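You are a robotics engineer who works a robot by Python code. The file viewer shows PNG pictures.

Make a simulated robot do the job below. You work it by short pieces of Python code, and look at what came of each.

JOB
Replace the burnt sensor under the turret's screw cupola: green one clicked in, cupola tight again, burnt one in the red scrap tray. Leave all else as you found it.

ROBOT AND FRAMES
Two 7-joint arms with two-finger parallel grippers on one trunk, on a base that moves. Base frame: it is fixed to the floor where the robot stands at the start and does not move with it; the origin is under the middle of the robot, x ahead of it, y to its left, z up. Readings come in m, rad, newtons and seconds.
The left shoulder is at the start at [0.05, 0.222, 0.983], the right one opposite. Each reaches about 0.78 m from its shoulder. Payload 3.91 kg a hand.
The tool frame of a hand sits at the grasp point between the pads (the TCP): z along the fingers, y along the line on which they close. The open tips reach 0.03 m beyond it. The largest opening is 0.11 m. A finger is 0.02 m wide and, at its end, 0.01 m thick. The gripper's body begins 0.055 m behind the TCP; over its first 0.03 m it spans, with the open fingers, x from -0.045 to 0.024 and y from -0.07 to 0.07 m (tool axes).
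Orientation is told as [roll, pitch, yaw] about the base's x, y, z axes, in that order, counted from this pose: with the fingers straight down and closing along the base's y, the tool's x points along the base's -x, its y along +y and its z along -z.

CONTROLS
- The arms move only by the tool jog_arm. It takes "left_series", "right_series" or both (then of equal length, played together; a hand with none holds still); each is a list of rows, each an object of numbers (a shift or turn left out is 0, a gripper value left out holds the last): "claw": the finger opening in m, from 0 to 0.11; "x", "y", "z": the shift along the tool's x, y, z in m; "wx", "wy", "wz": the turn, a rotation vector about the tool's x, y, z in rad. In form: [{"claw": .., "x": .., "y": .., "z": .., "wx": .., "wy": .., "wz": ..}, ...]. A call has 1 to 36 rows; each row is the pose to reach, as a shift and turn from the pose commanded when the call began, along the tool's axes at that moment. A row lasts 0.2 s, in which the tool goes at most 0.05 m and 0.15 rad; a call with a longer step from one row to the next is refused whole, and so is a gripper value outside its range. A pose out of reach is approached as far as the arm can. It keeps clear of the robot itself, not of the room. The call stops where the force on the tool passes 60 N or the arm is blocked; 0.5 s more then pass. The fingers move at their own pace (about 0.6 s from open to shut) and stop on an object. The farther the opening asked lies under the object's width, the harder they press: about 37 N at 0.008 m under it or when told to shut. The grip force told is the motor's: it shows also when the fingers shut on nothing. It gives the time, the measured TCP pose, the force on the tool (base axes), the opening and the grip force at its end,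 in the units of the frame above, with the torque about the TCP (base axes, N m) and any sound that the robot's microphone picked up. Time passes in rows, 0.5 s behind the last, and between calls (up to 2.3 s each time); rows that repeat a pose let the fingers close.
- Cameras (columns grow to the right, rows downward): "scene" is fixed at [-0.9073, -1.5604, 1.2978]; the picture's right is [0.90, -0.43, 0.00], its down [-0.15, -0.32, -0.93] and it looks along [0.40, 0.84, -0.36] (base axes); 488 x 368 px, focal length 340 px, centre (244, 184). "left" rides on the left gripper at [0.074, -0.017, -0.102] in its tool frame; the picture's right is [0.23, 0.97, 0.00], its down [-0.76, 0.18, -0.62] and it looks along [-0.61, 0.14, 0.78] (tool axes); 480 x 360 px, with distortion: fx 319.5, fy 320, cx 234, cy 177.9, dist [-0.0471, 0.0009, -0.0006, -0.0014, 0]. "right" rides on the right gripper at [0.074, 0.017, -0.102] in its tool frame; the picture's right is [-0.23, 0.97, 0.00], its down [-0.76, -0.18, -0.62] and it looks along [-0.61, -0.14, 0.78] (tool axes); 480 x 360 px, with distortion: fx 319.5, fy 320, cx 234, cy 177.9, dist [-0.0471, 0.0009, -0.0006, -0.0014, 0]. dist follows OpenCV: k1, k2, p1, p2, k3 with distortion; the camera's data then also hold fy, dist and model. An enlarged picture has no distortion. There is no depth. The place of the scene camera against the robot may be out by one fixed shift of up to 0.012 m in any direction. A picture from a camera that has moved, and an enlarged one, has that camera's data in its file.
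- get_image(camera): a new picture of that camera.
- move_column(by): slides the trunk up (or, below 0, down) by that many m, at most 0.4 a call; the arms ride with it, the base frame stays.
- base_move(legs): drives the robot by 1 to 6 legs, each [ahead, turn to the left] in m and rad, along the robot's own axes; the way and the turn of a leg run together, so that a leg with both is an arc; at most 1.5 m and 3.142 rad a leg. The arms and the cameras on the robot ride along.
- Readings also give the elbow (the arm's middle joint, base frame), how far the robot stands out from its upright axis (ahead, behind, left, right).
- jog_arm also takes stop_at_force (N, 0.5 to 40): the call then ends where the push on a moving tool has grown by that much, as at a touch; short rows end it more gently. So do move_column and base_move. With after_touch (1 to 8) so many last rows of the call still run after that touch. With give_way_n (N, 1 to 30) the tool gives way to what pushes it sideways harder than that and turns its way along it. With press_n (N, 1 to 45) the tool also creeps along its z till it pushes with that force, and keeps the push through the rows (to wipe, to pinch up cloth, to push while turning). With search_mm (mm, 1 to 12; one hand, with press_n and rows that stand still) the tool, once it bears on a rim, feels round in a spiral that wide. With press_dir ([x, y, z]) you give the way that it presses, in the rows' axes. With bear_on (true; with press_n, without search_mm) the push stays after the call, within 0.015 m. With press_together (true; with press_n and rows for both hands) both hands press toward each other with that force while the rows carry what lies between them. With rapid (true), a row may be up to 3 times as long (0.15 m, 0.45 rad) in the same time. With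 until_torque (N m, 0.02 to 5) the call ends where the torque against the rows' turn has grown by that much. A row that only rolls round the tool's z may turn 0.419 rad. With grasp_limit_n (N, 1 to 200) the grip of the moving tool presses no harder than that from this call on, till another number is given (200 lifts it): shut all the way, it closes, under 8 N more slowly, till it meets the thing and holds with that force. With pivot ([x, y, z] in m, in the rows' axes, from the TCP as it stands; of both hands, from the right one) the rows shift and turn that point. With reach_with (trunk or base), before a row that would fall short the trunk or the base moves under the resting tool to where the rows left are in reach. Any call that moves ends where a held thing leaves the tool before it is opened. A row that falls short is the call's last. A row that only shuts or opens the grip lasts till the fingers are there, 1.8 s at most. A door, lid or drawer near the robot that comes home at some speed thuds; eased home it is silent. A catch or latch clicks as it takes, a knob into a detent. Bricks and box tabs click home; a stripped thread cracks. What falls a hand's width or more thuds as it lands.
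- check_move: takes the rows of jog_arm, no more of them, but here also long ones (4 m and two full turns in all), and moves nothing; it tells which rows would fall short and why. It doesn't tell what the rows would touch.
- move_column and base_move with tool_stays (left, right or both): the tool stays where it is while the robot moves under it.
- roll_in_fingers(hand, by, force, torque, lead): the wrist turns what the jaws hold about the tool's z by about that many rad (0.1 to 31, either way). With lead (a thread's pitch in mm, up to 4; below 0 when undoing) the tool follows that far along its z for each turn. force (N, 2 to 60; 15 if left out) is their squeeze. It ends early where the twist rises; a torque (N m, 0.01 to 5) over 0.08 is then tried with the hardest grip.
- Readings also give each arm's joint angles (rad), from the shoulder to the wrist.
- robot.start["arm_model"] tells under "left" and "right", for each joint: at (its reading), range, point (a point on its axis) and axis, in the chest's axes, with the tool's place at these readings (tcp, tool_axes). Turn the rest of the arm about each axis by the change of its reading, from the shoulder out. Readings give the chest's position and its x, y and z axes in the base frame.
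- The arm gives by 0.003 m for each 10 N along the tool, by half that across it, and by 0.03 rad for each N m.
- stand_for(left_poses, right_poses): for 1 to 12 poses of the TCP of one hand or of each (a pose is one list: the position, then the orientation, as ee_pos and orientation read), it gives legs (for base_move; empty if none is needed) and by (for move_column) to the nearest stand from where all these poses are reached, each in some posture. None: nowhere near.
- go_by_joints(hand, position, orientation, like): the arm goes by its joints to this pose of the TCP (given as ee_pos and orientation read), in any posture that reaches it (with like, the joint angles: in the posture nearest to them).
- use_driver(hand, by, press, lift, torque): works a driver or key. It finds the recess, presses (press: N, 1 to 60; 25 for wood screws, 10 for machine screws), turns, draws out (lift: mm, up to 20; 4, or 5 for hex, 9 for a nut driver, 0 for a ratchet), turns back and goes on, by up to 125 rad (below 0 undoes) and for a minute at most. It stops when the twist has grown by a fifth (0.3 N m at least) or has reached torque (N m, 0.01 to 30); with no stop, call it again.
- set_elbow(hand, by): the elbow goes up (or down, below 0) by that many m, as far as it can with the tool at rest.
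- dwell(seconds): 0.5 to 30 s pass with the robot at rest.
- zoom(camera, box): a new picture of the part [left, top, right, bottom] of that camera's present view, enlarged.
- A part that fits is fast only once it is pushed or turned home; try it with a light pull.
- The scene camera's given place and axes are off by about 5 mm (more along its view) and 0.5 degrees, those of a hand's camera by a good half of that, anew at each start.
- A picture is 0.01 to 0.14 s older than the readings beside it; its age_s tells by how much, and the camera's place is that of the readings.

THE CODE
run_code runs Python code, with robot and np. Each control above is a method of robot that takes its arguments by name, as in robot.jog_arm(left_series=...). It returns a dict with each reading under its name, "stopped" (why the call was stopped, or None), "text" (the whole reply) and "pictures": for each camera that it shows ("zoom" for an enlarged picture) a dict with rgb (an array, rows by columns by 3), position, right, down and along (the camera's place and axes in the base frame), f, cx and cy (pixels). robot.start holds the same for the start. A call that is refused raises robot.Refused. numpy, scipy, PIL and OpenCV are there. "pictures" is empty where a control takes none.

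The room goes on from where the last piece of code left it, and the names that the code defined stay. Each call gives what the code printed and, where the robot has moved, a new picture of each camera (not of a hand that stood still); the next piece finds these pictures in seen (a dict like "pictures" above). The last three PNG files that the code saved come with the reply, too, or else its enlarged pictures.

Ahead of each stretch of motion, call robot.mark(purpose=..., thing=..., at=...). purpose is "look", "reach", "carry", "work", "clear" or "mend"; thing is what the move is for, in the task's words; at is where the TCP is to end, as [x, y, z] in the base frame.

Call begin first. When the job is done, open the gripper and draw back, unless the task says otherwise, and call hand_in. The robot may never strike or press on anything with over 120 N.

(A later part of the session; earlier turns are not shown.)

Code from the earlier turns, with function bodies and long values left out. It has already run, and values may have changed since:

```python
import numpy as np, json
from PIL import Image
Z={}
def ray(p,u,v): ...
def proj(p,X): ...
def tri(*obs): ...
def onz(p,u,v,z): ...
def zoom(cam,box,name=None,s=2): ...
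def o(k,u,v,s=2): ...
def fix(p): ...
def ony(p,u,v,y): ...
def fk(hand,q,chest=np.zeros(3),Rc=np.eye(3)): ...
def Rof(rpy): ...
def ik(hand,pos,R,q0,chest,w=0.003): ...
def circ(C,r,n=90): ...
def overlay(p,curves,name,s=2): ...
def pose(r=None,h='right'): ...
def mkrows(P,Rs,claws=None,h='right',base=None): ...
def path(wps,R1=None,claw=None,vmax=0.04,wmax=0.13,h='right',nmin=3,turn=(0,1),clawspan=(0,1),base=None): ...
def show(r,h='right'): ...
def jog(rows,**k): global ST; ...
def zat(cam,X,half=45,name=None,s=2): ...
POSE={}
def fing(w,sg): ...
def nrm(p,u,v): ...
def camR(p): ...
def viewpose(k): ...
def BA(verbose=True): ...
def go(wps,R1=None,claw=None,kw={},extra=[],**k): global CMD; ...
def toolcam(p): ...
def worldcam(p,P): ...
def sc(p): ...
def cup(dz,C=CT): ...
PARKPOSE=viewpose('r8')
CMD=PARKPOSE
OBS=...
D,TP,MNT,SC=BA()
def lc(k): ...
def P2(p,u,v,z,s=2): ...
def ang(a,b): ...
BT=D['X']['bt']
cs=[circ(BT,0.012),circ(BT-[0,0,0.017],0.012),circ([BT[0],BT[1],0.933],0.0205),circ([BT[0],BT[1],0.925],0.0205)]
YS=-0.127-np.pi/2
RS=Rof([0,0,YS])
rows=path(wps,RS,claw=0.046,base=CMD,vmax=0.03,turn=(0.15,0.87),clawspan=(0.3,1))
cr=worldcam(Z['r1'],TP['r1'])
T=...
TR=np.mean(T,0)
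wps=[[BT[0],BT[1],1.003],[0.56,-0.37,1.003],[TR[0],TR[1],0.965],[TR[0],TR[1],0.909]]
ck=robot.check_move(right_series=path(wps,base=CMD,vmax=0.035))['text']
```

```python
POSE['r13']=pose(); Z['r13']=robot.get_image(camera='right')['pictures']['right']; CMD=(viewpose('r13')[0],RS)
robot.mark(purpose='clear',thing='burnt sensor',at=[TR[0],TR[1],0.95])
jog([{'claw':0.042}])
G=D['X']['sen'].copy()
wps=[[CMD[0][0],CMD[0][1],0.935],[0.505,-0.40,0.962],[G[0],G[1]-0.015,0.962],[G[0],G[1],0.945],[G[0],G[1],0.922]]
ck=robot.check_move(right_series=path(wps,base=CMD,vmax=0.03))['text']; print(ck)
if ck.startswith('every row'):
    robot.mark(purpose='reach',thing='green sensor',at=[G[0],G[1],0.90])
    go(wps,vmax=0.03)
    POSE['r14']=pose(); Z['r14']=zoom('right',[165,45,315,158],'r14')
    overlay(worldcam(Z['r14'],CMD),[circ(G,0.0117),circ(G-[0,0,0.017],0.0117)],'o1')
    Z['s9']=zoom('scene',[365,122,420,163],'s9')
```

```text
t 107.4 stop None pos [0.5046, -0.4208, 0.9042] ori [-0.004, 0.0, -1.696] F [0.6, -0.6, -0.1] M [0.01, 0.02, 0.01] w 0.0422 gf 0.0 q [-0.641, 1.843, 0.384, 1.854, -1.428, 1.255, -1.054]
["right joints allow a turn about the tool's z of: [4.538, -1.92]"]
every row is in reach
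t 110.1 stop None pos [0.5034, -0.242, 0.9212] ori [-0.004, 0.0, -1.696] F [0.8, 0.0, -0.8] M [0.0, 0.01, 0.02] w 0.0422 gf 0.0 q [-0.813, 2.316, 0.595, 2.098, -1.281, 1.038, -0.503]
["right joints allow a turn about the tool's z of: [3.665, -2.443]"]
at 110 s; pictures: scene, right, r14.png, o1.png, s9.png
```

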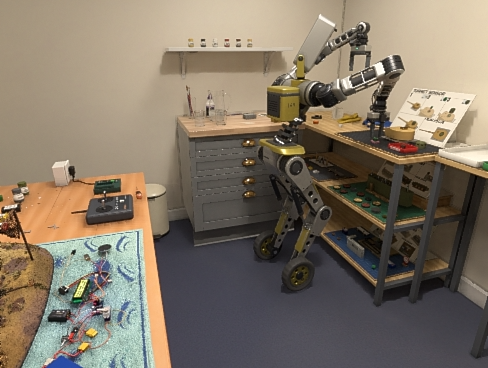

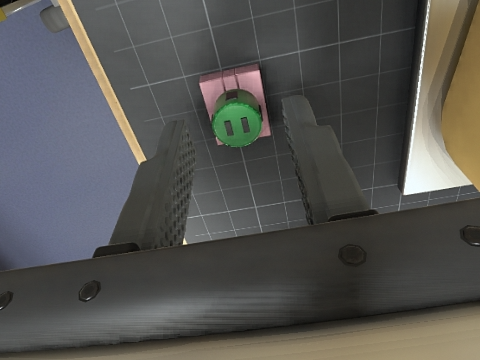

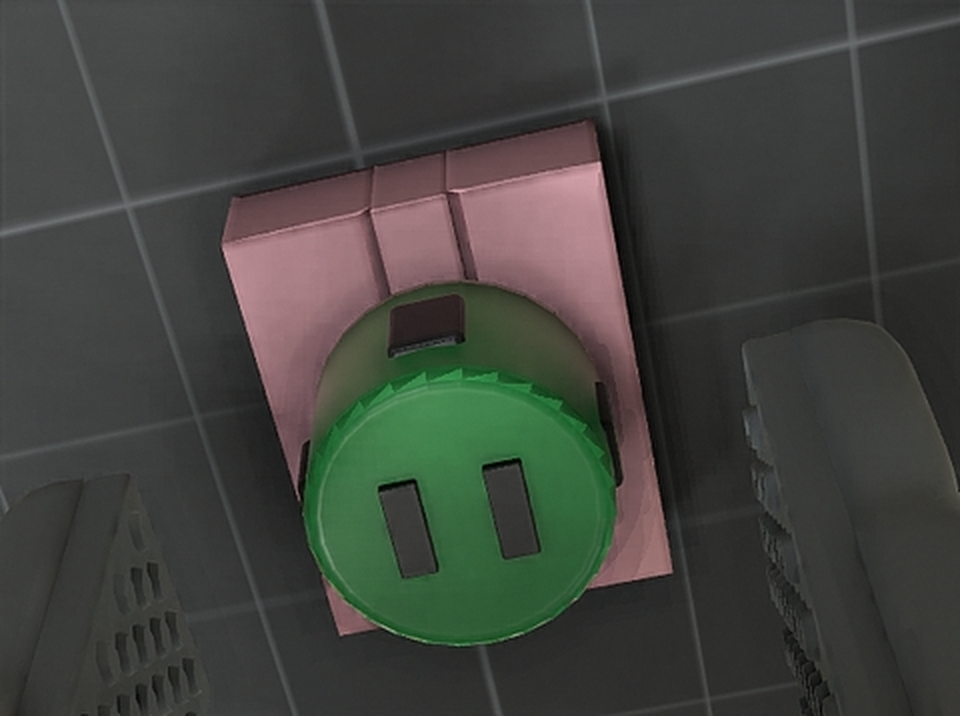

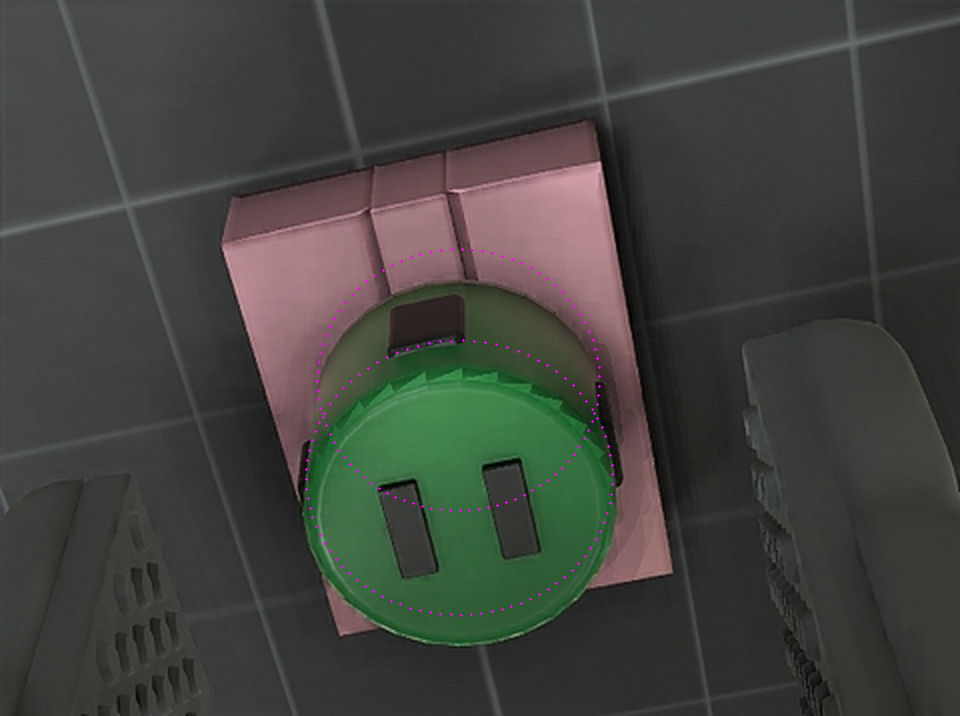

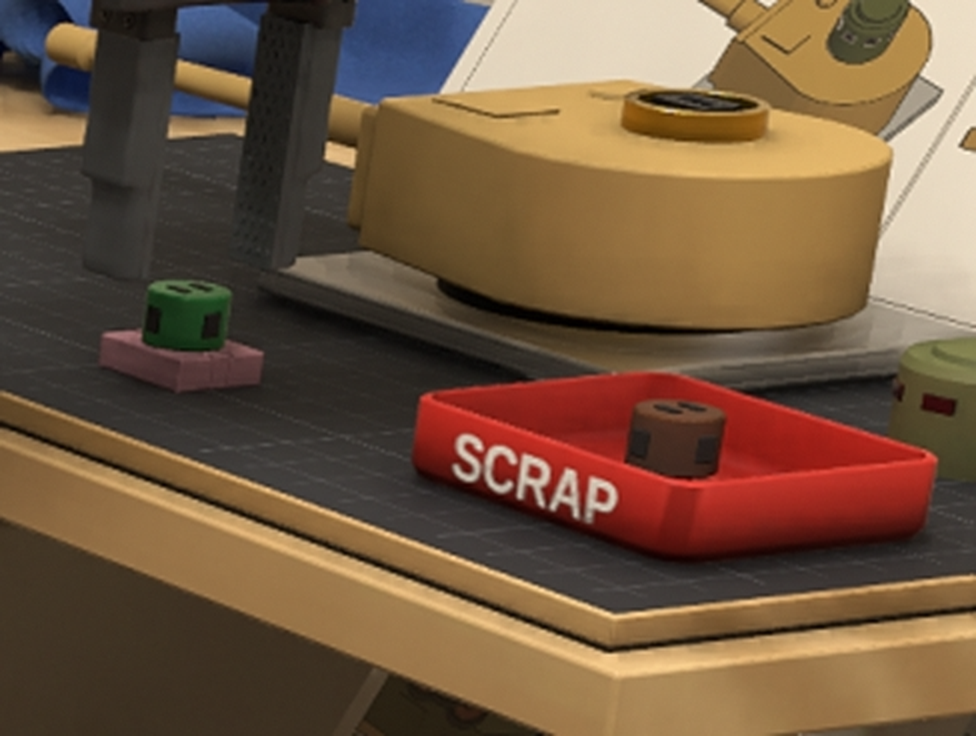

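```python
OBS+=[('sen','r14','r14',460.1,518.8,2),('sen','s','s9',190,288,2),('bt','r11','r11',464.2,521.4,2),('f2','r14','r14',223,245,2),('f1','r14','r14',340,635,2),('h4','r12','r12',147,72,2),('p2','r12','r12',938,536,2)]
OBS=[x for x in OBS if not (x[0]=='p2' and x[1]=='r12')]
OBS=[x for x in OBS if not (x[1]=='r12')]
D,TP,MNT,SC=BA()
def intool(k,pts,zt,s=2):
    return np.array([onz(toolcam(Z[k]),(u+.5)/s-.5,(v+.5)/s-.5,zt) for u,v in pts])
bB=[(372,487),(414,478),(439,579),(398,586),(489,463),(534,456),(555,558),(513,564)]
bG=[(378,486),(415,479),(439,572),(402,578),(482,465),(521,459),(541,552),(503,559)]
def barinfo(P):
    c=P.mean(0); sep=P[4:].mean(0)-P[:4].mean(0); ln=P[[2,3,6,7]].mean(0)-P[[0,1,4,5]].mean(0)
    return c,np.linalg.norm(sep),np.arctan2(-sep[0],sep[1]),np.arctan2(-ln[1],-ln[0])
for k,n,b in [('r11','bt',bB),('r14','sen',bG)]:
    p,R=TP[k]; t=R.T@(D['X'][n]-p); print(k,p,t,barinfo(intool(k,b,t[2])))
```

```text
cost 17.28674284608065 n 181
r [-0.0019 -0.0014  0.0025  0.0009 -0.0005 -0.0044] sd [0.0009 0.0004 0.0015 0.0022 0.0023 0.0028]
g [0.0001 0.0011 0.    ] s [-0.0007 -0.0017  0.0022  0.0025  0.0005 -0.0009] l [ 0.0019  0.0007 -0.0006  0.0022  0.0023 -0.0002]
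bt [ 0.6675 -0.2772  0.9514]
f1 [ 0.4858 -0.26    0.8685]
f2 [ 0.4905 -0.2235  0.8678]
h1 [ 0.6293 -0.2377  0.9252]
h2 [ 0.6329 -0.2082  0.9253]
h3 [ 0.6562 -0.211   0.9257]
h4 [ 0.6525 -0.2405  0.9257]
p1 [ 0.5826 -0.3346  0.8713]
p2 [ 0.7202 -0.3525  0.8698]
sen [ 0.503  -0.2439  0.8851]
top [ 0.6676 -0.2771  0.9583]
[[-0.1, -0.7], [0.4, 0.5], [-0.2, 0.2], [0.9, -0.2], [0.8, 0.1], [-0.3, 0.5], [-0.2, 0.0], [-0.0, 0.0], [0.0, -0.1], [-0.0, 0.3], [0.2, -0.0], [0.1, -0.3], [-0.1, 0.6], [0.0, -0.7], [0.1, 0.1], [0.1, 0.6], [-0.5, -0.4], [0.6, -0.8], [0.2, 0.6], [0.1, -0.8], [0.3, 0.8], [0.2, 0.2], [-0.0, 0.0], [-0.4, -0.1], [0.1, 0.1], [-0.6, -0.4], [0.3, 0.4], [-0.0, -0.4], [2.4, 0.6], [-0.1, -0.6], [1.9, 0.0], [-0.5, -0.8], [-0.3, 0.4], [-0.6, -0.1], [0.4, 0.1], [-0.1, -0.1], [-0.2, -0.3], [0.2, -0.1], [-0.2, 0.2], [-0.4, 0.2], [-1.6, -0.2], [-0.0, 0.2], [-0.5, 0.4], [-0.0, -0.0], [-0.0, -0.1], [0.0, -0.2], [-0.2, -0.5], [0.3, 3.5], [-0.4, 0.5], [0.4, -2.6], [0.1, -0.3], [-0.3, 0.3], [-0.2, 0.1]]
r11 [ 0.6676 -0.2766  0.9667] [-0.0006  0.0001  0.0153] (array([-0.0007,  0.0001,  0.0153]), np.float64(0.008108043191392132), np.float64(0.0025266029437281496), np.float64(0.020959717987126036))
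r14 [ 0.5039 -0.2416  0.9212] [-0.0023 -0.0005  0.0361] (array([-0.0024, -0.0005,  0.0361]), np.float64(0.008095544797641026), np.float64(0.008653388684629056), np.float64(0.012324383445942303))
at 110 s; pictures: none, as the robot has not moved
```

```python
CMD=(TP['r14'][0],RS)
tg=CMD[0]+RS@np.array([-0.0019,-0.0006,0.0208]); print(tg)
go([tg],vmax=0.008)
jog([{'claw':0.0}])
POSE['r15']=pose(); Z['r15']=zoom('right',[165,65,315,178],'r15')
robot.mark(purpose='carry',thing='green sensor',at=[BT[0],BT[1],0.967])
go([tg+[0,0,0.03]],vmax=0.01)
Z['s10']=zoom('scene',[365,122,420,163],'s10')
```

```text
[ 0.5031 -0.2434  0.9004]
t 111.1 stop None pos [0.5022, -0.2442, 0.9023] ori [-0.006, 0.0, -1.696] F [0.1, -0.9, -0.4] M [0.0, 0.0, 0.01] w 0.0422 gf 0.0 q [-0.86, 2.325, 0.571, 2.096, -1.33, 0.986, -0.482]
["right joints allow a turn about the tool's z of: [3.491, -2.443]"]
t 111.9 stop None pos [0.5027, -0.2444, 0.9023] ori [-0.004, 0.0, -1.696] F [1.0, -0.3, -0.8] M [-0.03, 0.0, -0.02] w 0.0227 gf 36.9 q [-0.86, 2.325, 0.569, 2.094, -1.33, 0.986, -0.483]
["right joints allow a turn about the tool's z of: [3.491, -2.443]"]
t 113.1 stop None pos [0.5018, -0.2439, 0.9306] ori [-0.004, 0.0, -1.696] F [0.1, 0.2, -0.3] M [-0.02, 0.01, 0.0] w 0.0227 gf 36.8 q [-0.782, 2.306, 0.592, 2.101, -1.262, 1.058, -0.518]
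["right joints allow a turn about the tool's z of: [3.665, -2.443]"]
at 113 s; pictures: scene, right, r15.png, s10.png
```

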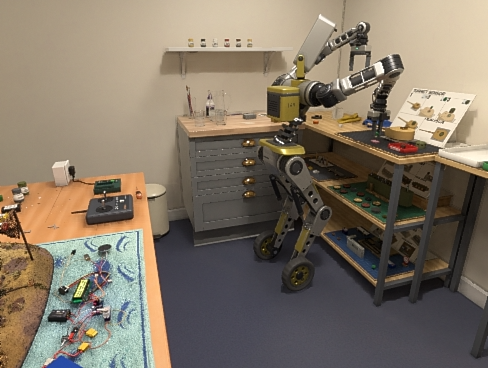

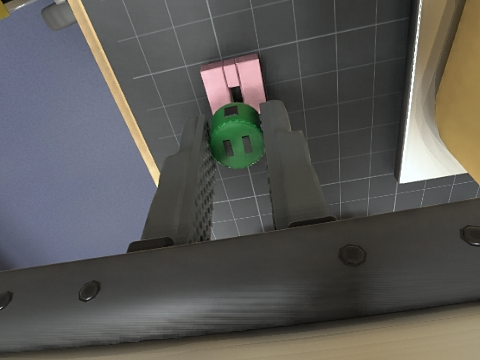

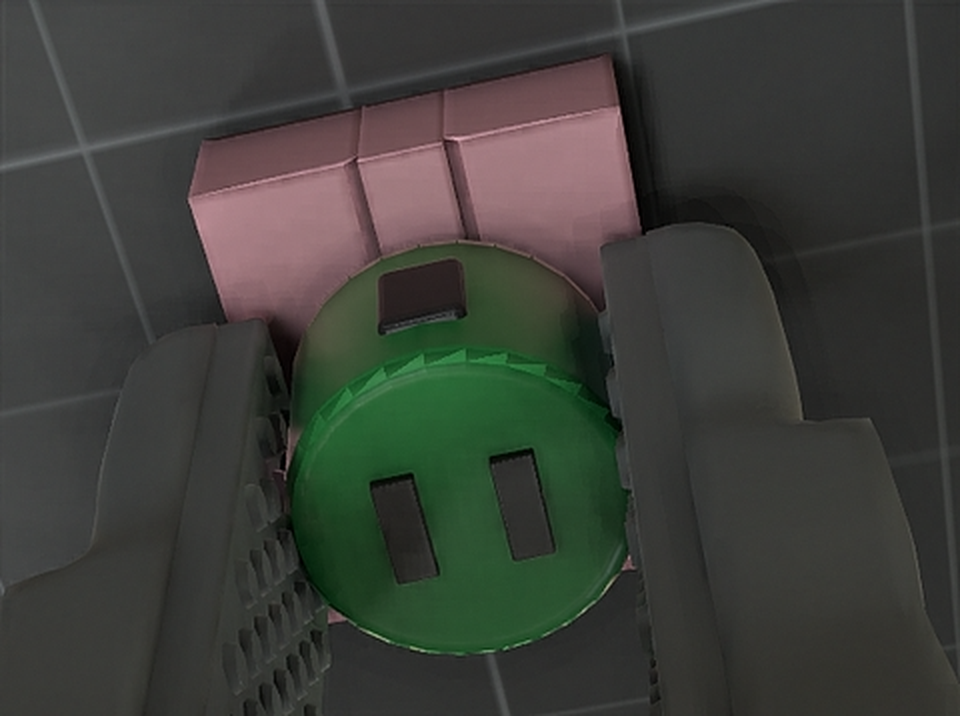

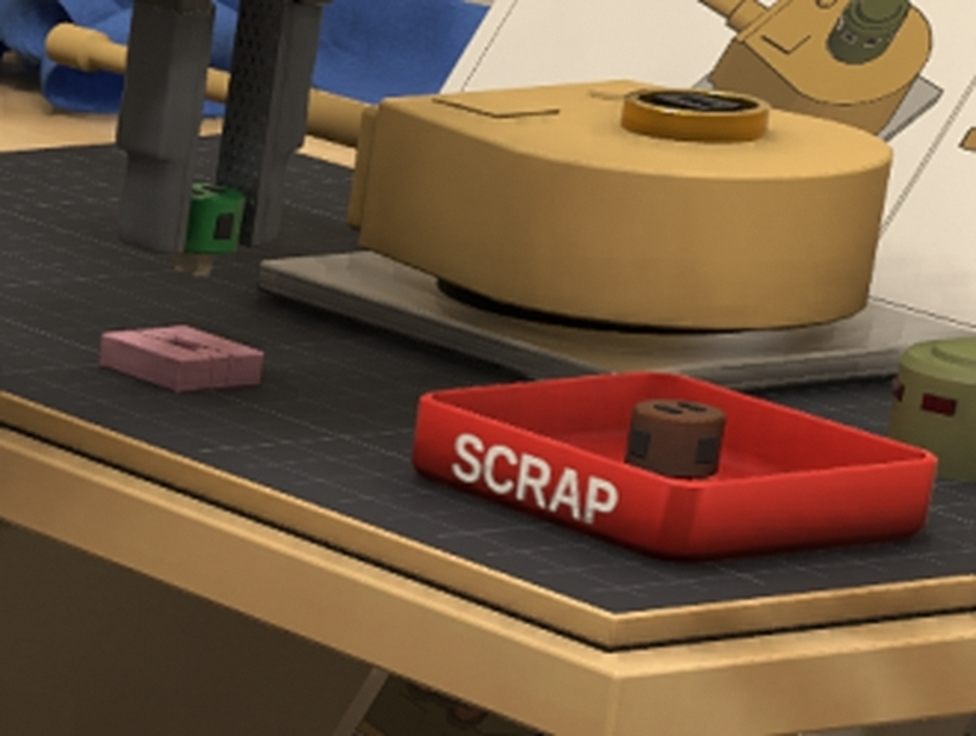

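```python
wps=[[0.51,-0.245,0.985],[0.56,-0.256,1.005],[BT[0]-0.012,BT[1]+0.002,1.005],[BT[0],BT[1],0.999],[BT[0],BT[1],0.986]]
rows=path(wps,base=CMD,vmax=0.03)
for rw in rows: print((CMD[0]+CMD[1]@np.array([rw['x'],rw['y'],rw['z']])).round(4))
ck=robot.check_move(right_series=rows)['text']; print(ck)
if ck.startswith('every row'):
    go(wps,vmax=0.03)
    POSE['r16']=pose(); Z['r16']=zoom('right',[155,30,335,165],'r16')
    Z['c7']=zoom('scene',[385,110,425,140],'c7')
    Image.fromarray(((Z['r16']['rgb'].astype(int)+Z['r12']['rgb'])//2).astype(np.uint8)).resize((960,716),Image.LANCZOS).save('cmp.png')
```

```text
[ 0.5042 -0.2436  0.9393]
[ 0.5071 -0.2443  0.9592]
[ 0.5184 -0.2468  0.9842]
[ 0.5422 -0.2521  0.9975]
[ 0.569  -0.2577  1.0029]
[ 0.5964 -0.2632  1.0049]
[ 0.6239 -0.2687  1.0049]
[ 0.6514 -0.274   1.0038]
[ 0.6673 -0.2769  0.9949]
[ 0.6677 -0.277   0.986 ]
every row is in reach
t 115.4 stop None pos [0.6669, -0.2771, 0.9859] ori [-0.003, 0.0, -1.694] F [0.1, 0.5, -0.7] M [0.01, 0.0, 0.02] w 0.0227 gf 36.2 q [-1.033, 2.553, 0.782, 1.267, -0.99, 1.307, -1.028]
["right joints allow a turn about the tool's z of: [4.014, -1.92]"]
at 115 s; pictures: scene, right, r16.png, c7.png, cmp.png
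```

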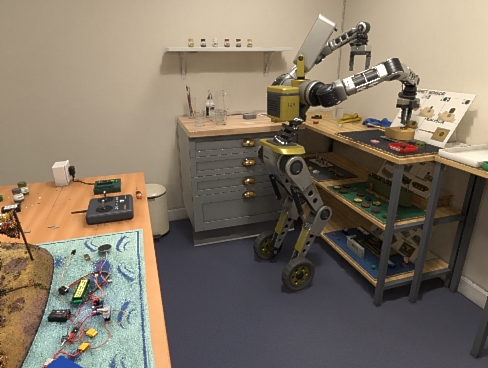

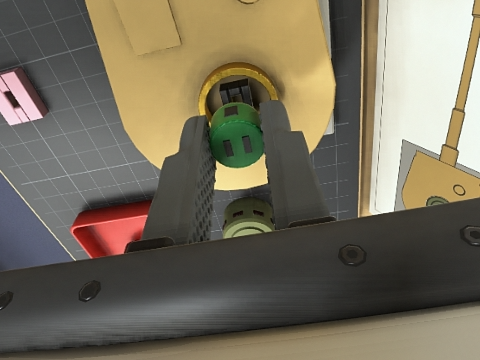

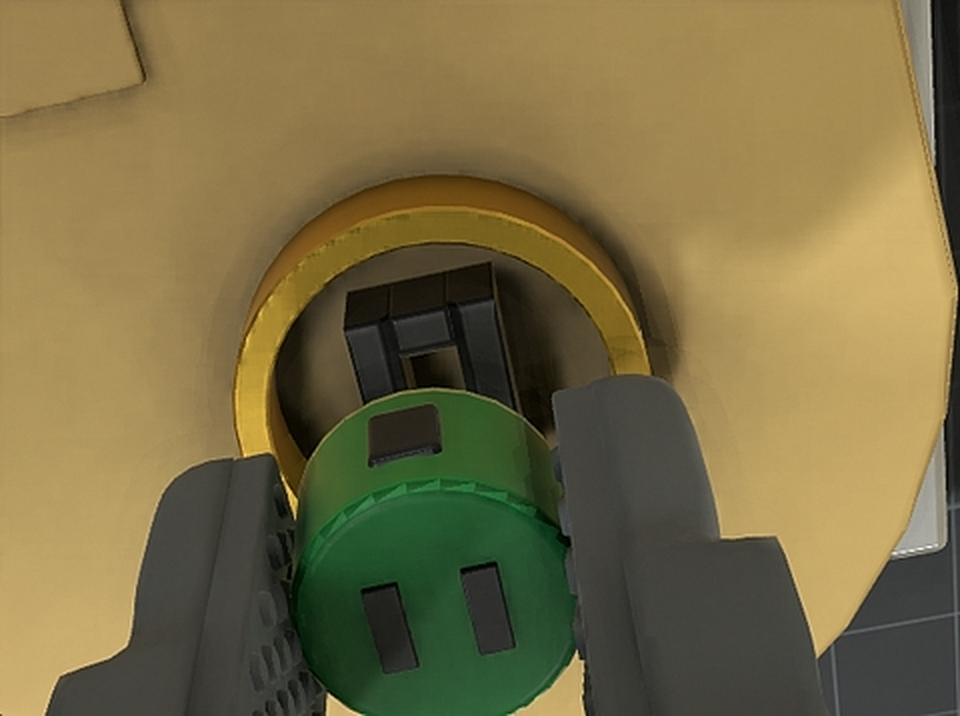

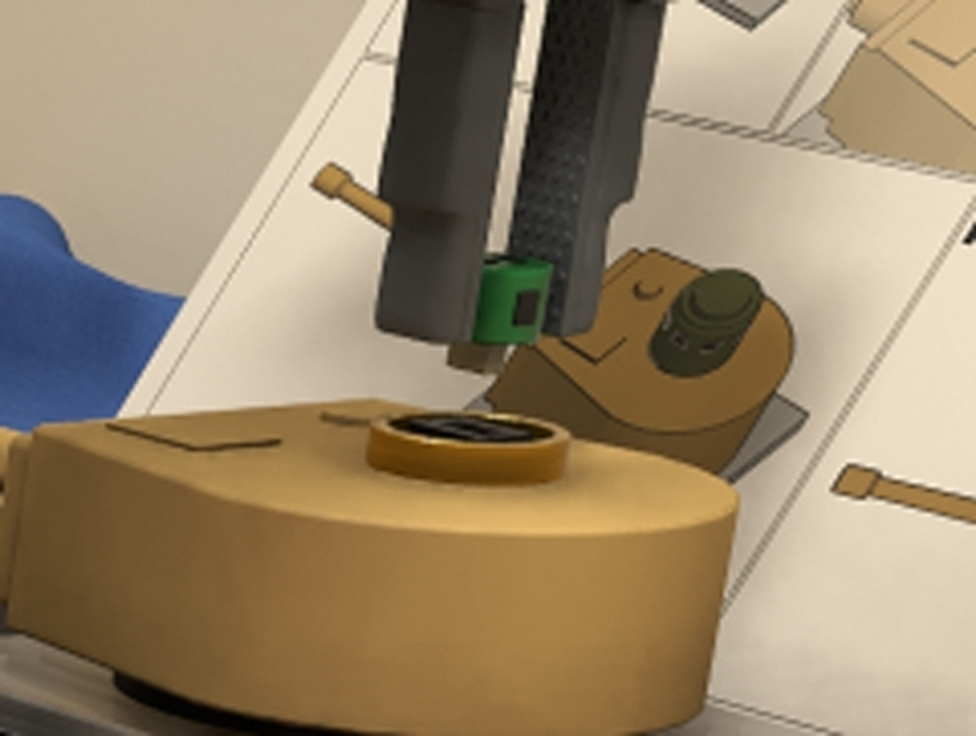

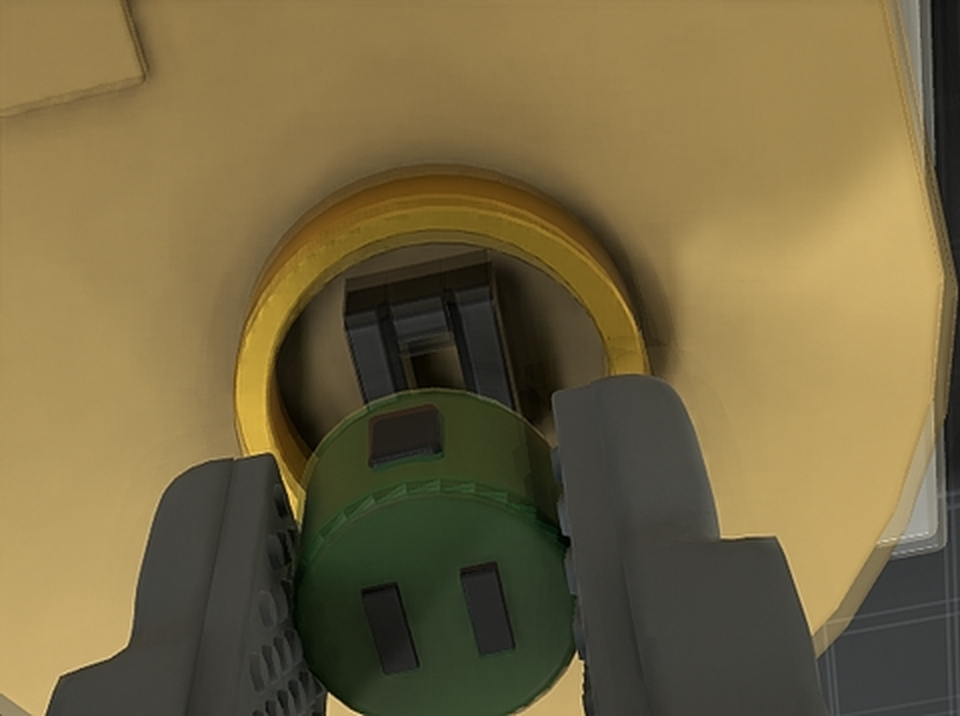

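```python
a=intool('r11',[(337,233),(527,194)],0.9667-0.925); b=intool('r16',[(347,292),(493,262)],0.986-0.925); print(a,b)
dxy=(b-a).mean(0)[:2]+[-0.0003,0]; print(dxy)
tg=CMD[0]+RS@np.r_[np.clip(dxy,-0.001,0.001),0]
robot.mark(purpose='work',thing='green sensor',at=[tg[0],tg[1],0.9665])
zs=[0.984,0.981,0.978,0.9755,0.9735,0.972,0.9705,0.969,0.9675,0.966,0.9645,0.963,0.9615,0.96,0.9585]
rows=mkrows([np.array([tg[0],tg[1],z]) for z in zs],[RS]*len(zs),base=CMD)
r=jog(rows,stop_at_force=22)
POSE['r17']=pose(); Z['r17']=zoom('right',[165,65,315,178],'r17')
Z['c8']=zoom('scene',[385,113,425,143],'c8')
```

```text
[[ 0.0099 -0.0072  0.0417]
 [ 0.0098  0.0074  0.0417]] [[ 0.0105 -0.0066  0.061 ]
 [ 0.0103  0.0082  0.061 ]]
[0.0002 0.0007]
t 118.7 stop None pos [0.6676, -0.2783, 0.9661] ori [0.002, 0.001, -1.696] F [-2.0, -1.6, 13.5] M [-0.04, -0.07, 0.03] w 0.0227 gf 37.2 q [-1.068, 2.553, 0.768, 1.276, -1.002, 1.255, -1.025]
["right joints allow a turn about the tool's z of: [4.014, -1.92]", 'heard: snap']
at 119 s; pictures: scene, right, r17.png, c8.png
```

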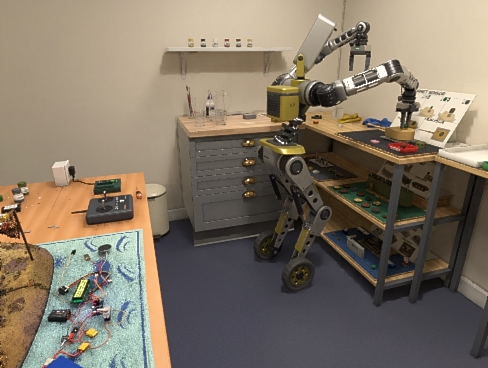

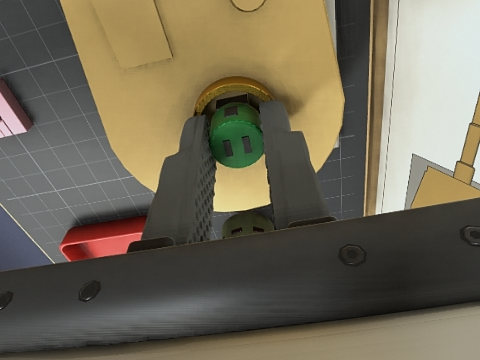

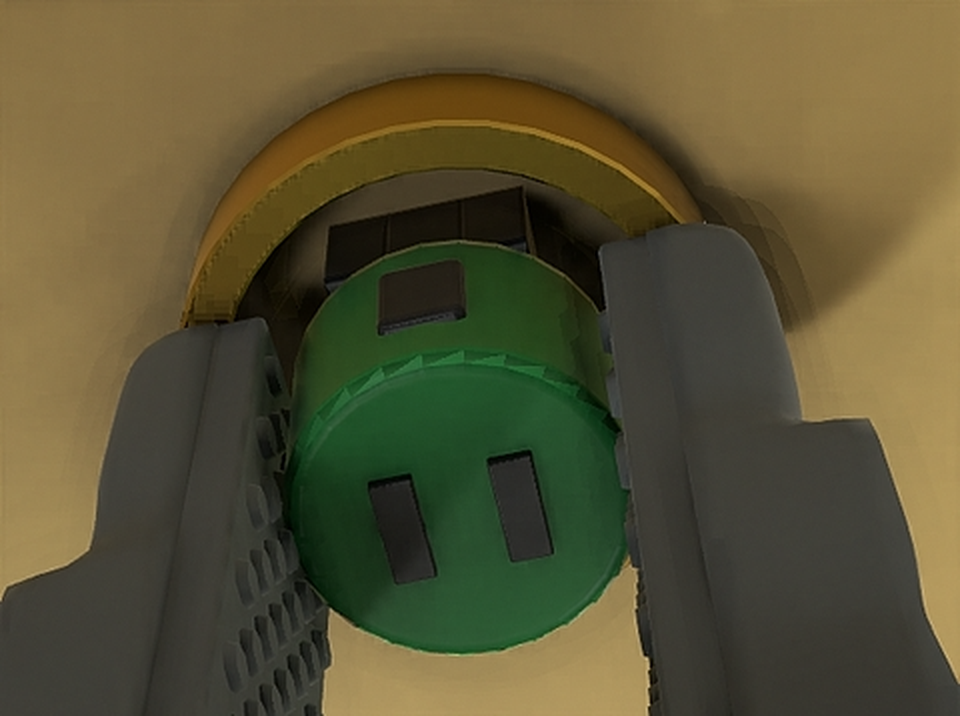

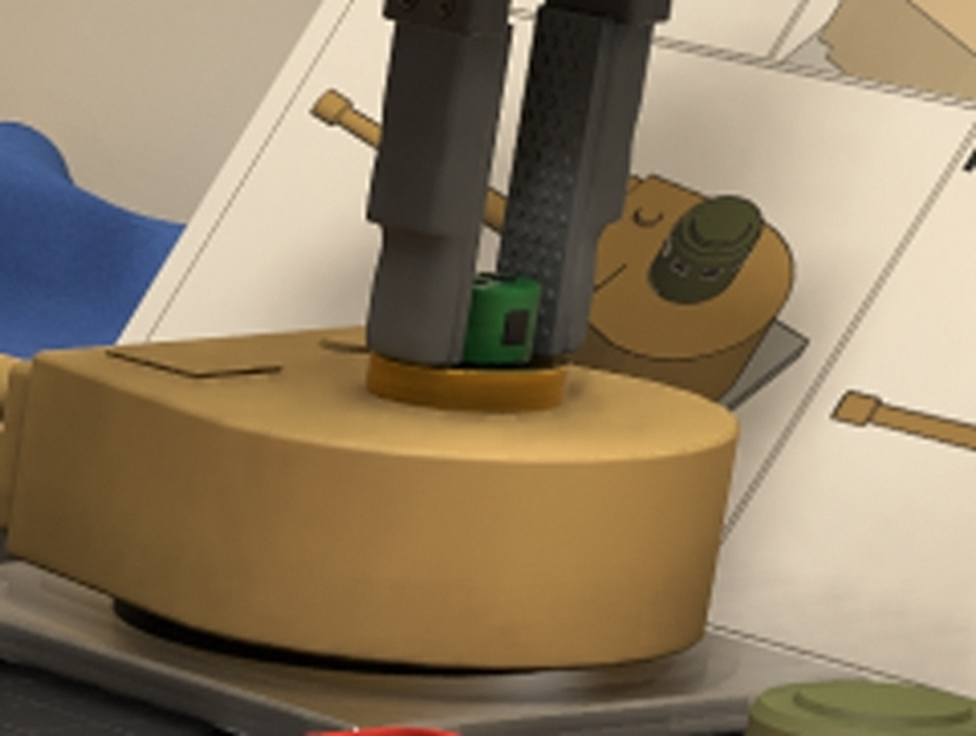

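```python
CMD=(np.array([tg[0],tg[1],0.9585]),RS)
zs=[0.961,0.964,0.9665,0.968,0.9683,0.9683,0.9683]
r=jog(mkrows([np.array([tg[0],tg[1],z]) for z in zs],[RS]*len(zs),base=CMD))
CMD=(np.array([tg[0],tg[1],0.9683]),RS)
POSE['r18']=pose(); Z['r18']=zoom('right',[165,65,315,178],'r18')
Z['c9']=zoom('scene',[385,113,425,143],'c9')
```

```text
t 120.2 stop None pos [0.6677, -0.2783, 0.9661] ori [0.0, 0.001, -1.697] F [-2.7, -0.8, -5.1] M [0.01, -0.14, -0.12] w 0.0227 gf 36.8 q [-1.063, 2.553, 0.763, 1.281, -1.0, 1.255, -1.019]
["right joints allow a turn about the tool's z of: [4.014, -1.92]"]
at 120 s; pictures: scene, r18.png, c9.png
```

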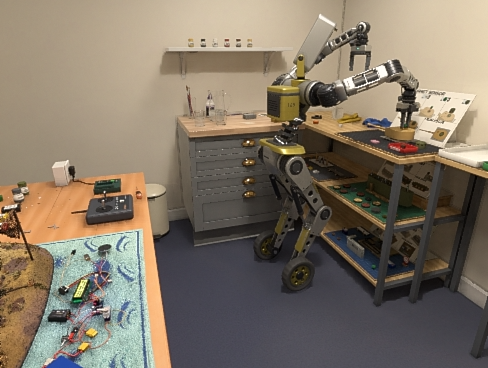

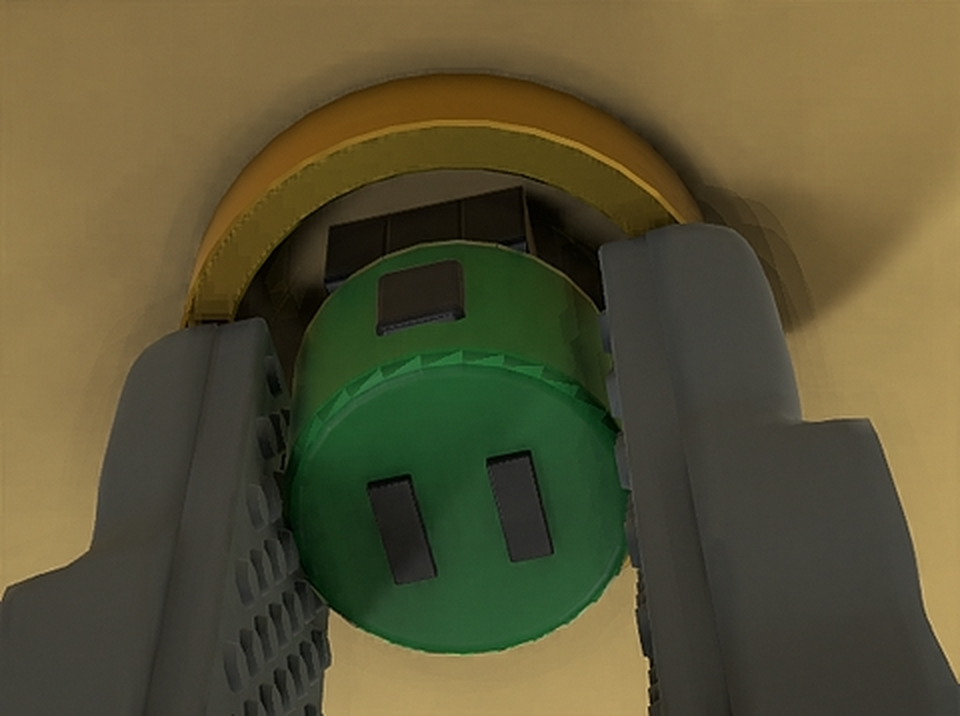

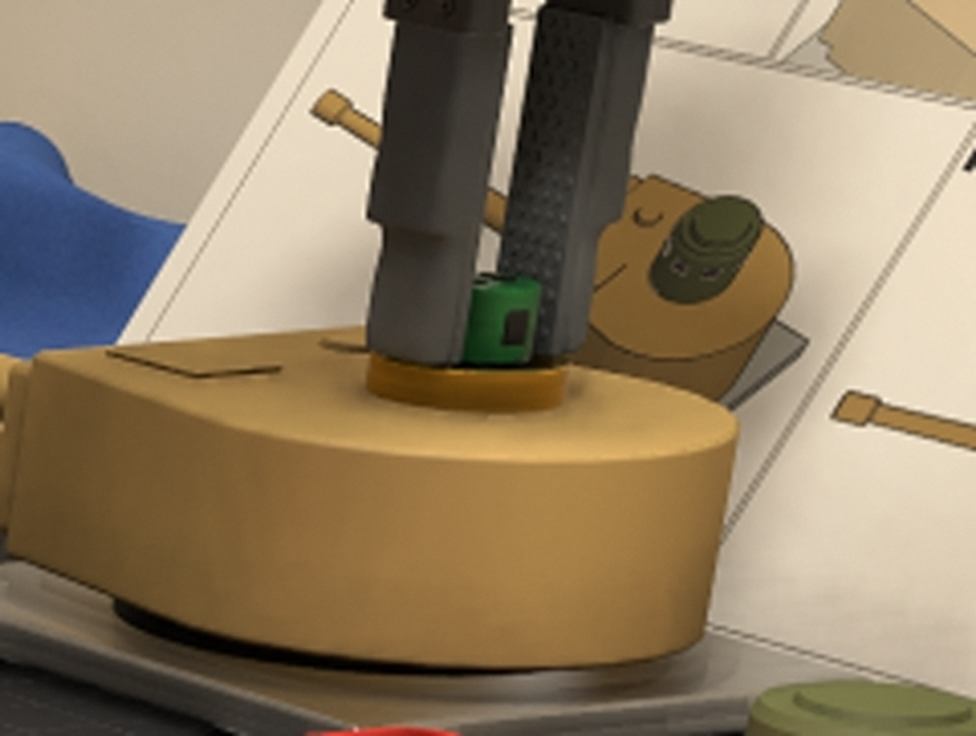

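```python
robot.mark(purpose='clear',thing='green sensor',at=[tg[0],tg[1],1.0])
jog([{'claw':0.066}])
Z['c10']=zoom('scene',[385,113,425,143])
Image.fromarray(np.hstack([Z['c5']['rgb'][110:230,170:310],Z['c10']['rgb'][110:230,170:310]])).resize((1120,480),Image.LANCZOS).save('cmp.png')
CMD=(CMD[0],Rof([-0.004,0,YS])); RC=Rof([0,0,-0.14]); PK=PARKPOSE[0]
wps=[[CMD[0][0],CMD[0][1],0.995],[0.663,-0.295,1.02],[0.635,-0.40,1.02],[PK[0],PK[1],0.955],[PK[0],PK[1],0.8967]]
kw=dict(vmax=0.03,turn=(0.12,0.82))
ck=robot.check_move(right_series=path(wps,RC,base=CMD,**kw))['text']; print(ck)
if ck.startswith('every row'):
    robot.mark(purpose='reach',thing='cupola',at=[PK[0],PK[1],0.8967])
    go(wps,RC,**kw)
    POSE['r19']=pose(); Z['r19']=zoom('right',[130,50,350,215])
    overlay(toolcam(Z['r19']),[circ([0,0,0.0047],0.0162),circ([0,0,0.0102],0.0243),circ([0,0,0.0377],0.0245)],'o1')
    Z['l9']=zoom('left',[0,40,90,108],'l9')
```

```text
t 121.4 stop None pos [0.6679, -0.2781, 0.9664] ori [-0.005, 0.005, -1.702] F [-0.8, 0.2, 0.9] M [-0.05, -0.02, 0.0] w 0.0664 gf 0.1 q [-1.065, 2.552, 0.764, 1.276, -0.995, 1.258, -1.023]
["right joints allow a turn about the tool's z of: [4.014, -1.92]"]
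every row is in reach
t 126.1 stop None pos [0.6251, -0.4254, 0.8966] ori [0.004, -0.002, -0.144] F [-0.1, 0.1, -0.7] M [0.0, 0.01, -0.01] w 0.0664 gf 0.1 q [-1.112, 2.238, 0.651, 1.283, -1.11, 1.154, -2.85]
["right joints allow a turn about the tool's z of: [6.109, -0.175]"]
at 126 s; pictures: scene, right, cmp.png, o1.png, l9.png
```

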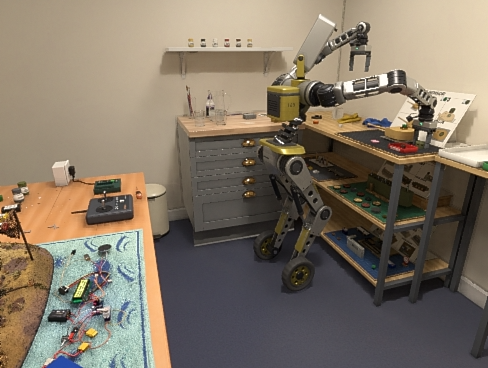

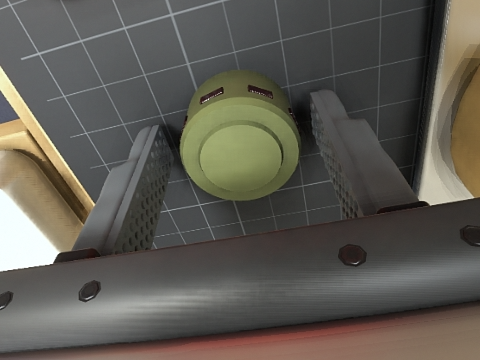

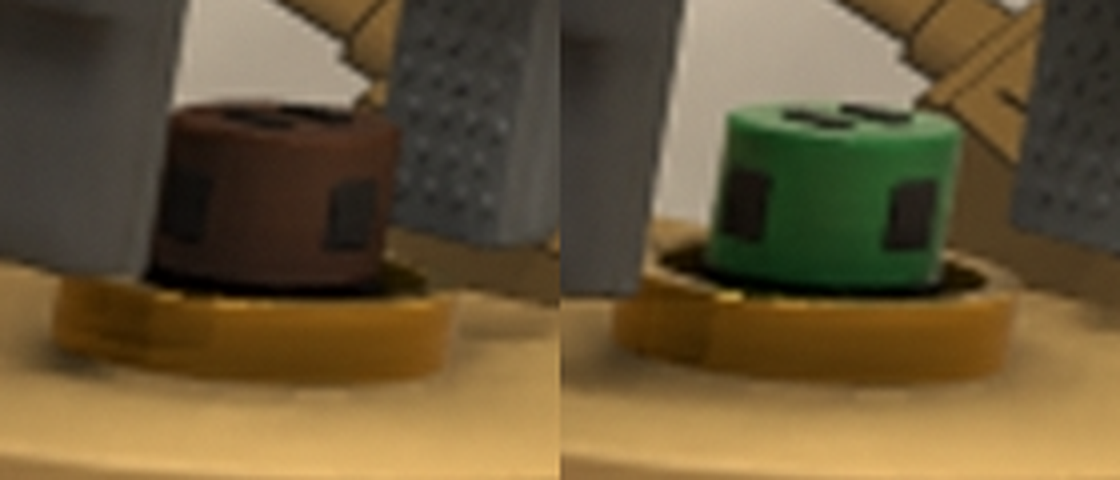

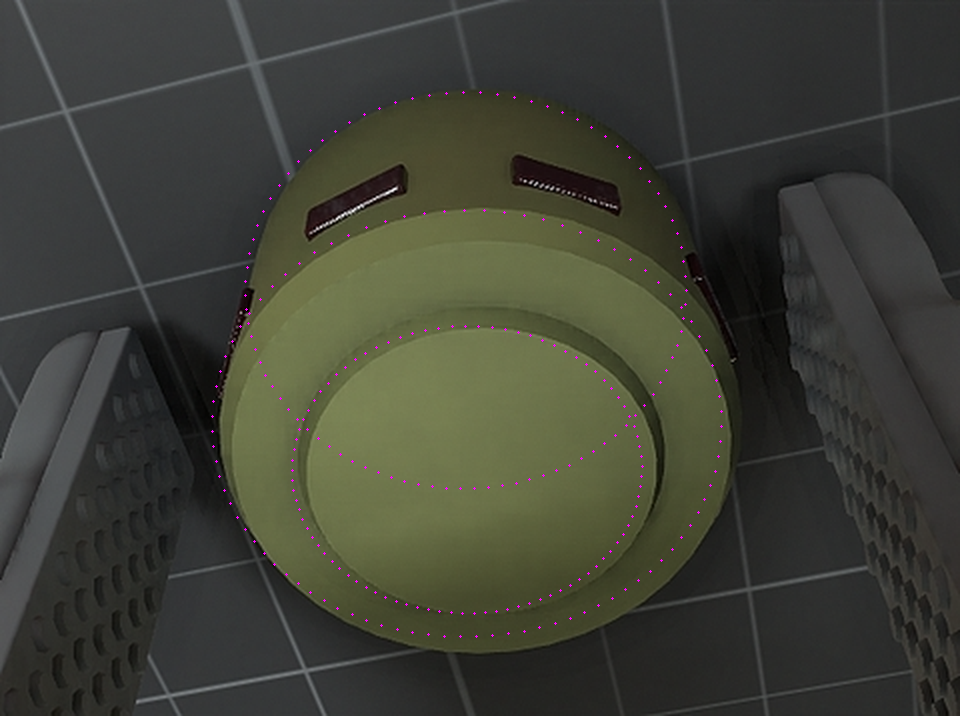

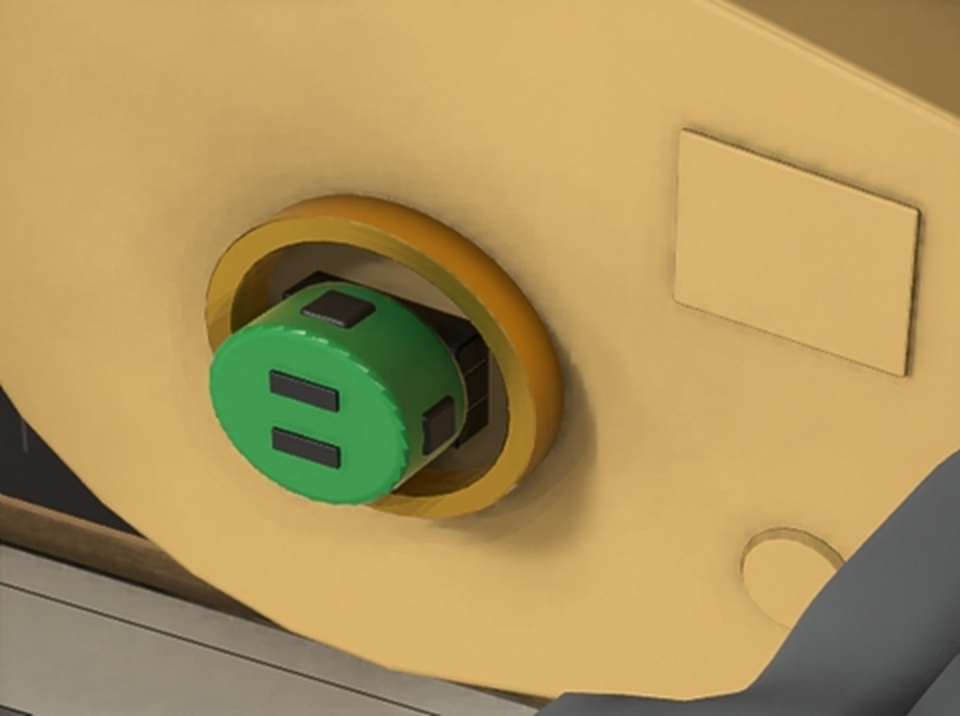

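```python
jog([{'claw':0.0}])
CMD=(CMD[0],Rof([0.003,-0.002,-0.143]))
NK=np.array([0.6676,-0.2773])
wps=[[PK[0],PK[1],0.965],[0.635,-0.39,1.025],[NK[0]-0.003,NK[1]-0.012,1.025],[NK[0],NK[1],1.012],[NK[0],NK[1],0.975]]
rows=path(wps,RC,base=CMD,vmax=0.025)
for rw in rows: print((CMD[0]+CMD[1]@np.array([rw['x'],rw['y'],rw['z']])).round(4))
ck=robot.check_move(right_series=rows)['text']; print(ck)
if ck.startswith('every row'):
    robot.mark(purpose='carry',thing='cupola',at=[NK[0],NK[1],0.968])
    go(wps,RC,vmax=0.025)
    POSE['r20']=pose(); Z['r20']=zoom('right',[130,50,350,215],'r20'); Z['r20f']=robot.get_image(camera='right')['pictures']['right']
    Z['c11']=zoom('scene',[385,113,425,143],'c11')
    Z['l10']=zoom('left',[0,40,90,108],'l10')
```

```text
t 127.1 stop None pos [0.6252, -0.4252, 0.8968] ori [0.004, -0.002, -0.144] F [-0.7, -0.1, 1.0] M [0.0, -0.01, -0.01] w 0.0482 gf 36.6 q [-1.112, 2.238, 0.653, 1.283, -1.108, 1.154, -2.85]
["right joints allow a turn about the tool's z of: [6.109, -0.175]"]
[ 0.6258 -0.4251  0.9027]
[ 0.6258 -0.4251  0.915 ]
[ 0.6259 -0.4248  0.9336]
[ 0.6265 -0.4224  0.957 ]
[ 0.6284 -0.4154  0.9795]
[ 0.6313 -0.4042  1.0001]
[ 0.6361 -0.3868  1.015 ]
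[ 0.6423 -0.3654  1.0227]
[ 0.6489 -0.3429  1.025 ]
[ 0.6555 -0.3202  1.0247]
[ 0.6621 -0.2976  1.023 ]
[ 0.667  -0.2795  1.0117]
[ 0.6676 -0.2774  0.9933]
[ 0.6676 -0.2773  0.981 ]
[ 0.6676 -0.2773  0.975 ]
every row is in reach
t 130.5 stop None pos [0.6655, -0.2785, 0.9736] ori [0.005, -0.002, -0.137] F [0.2, 0.2, 0.1] M [0.01, 0.01, 0.0] w 0.0482 gf 37.3 q [-1.028, 2.562, 0.73, 1.286, -0.963, 1.253, -2.592]
["right joints allow a turn about the tool's z of: [5.585, -0.349]"]
at 131 s; pictures: scene, right, r20.png, c11.png, l10.png
```

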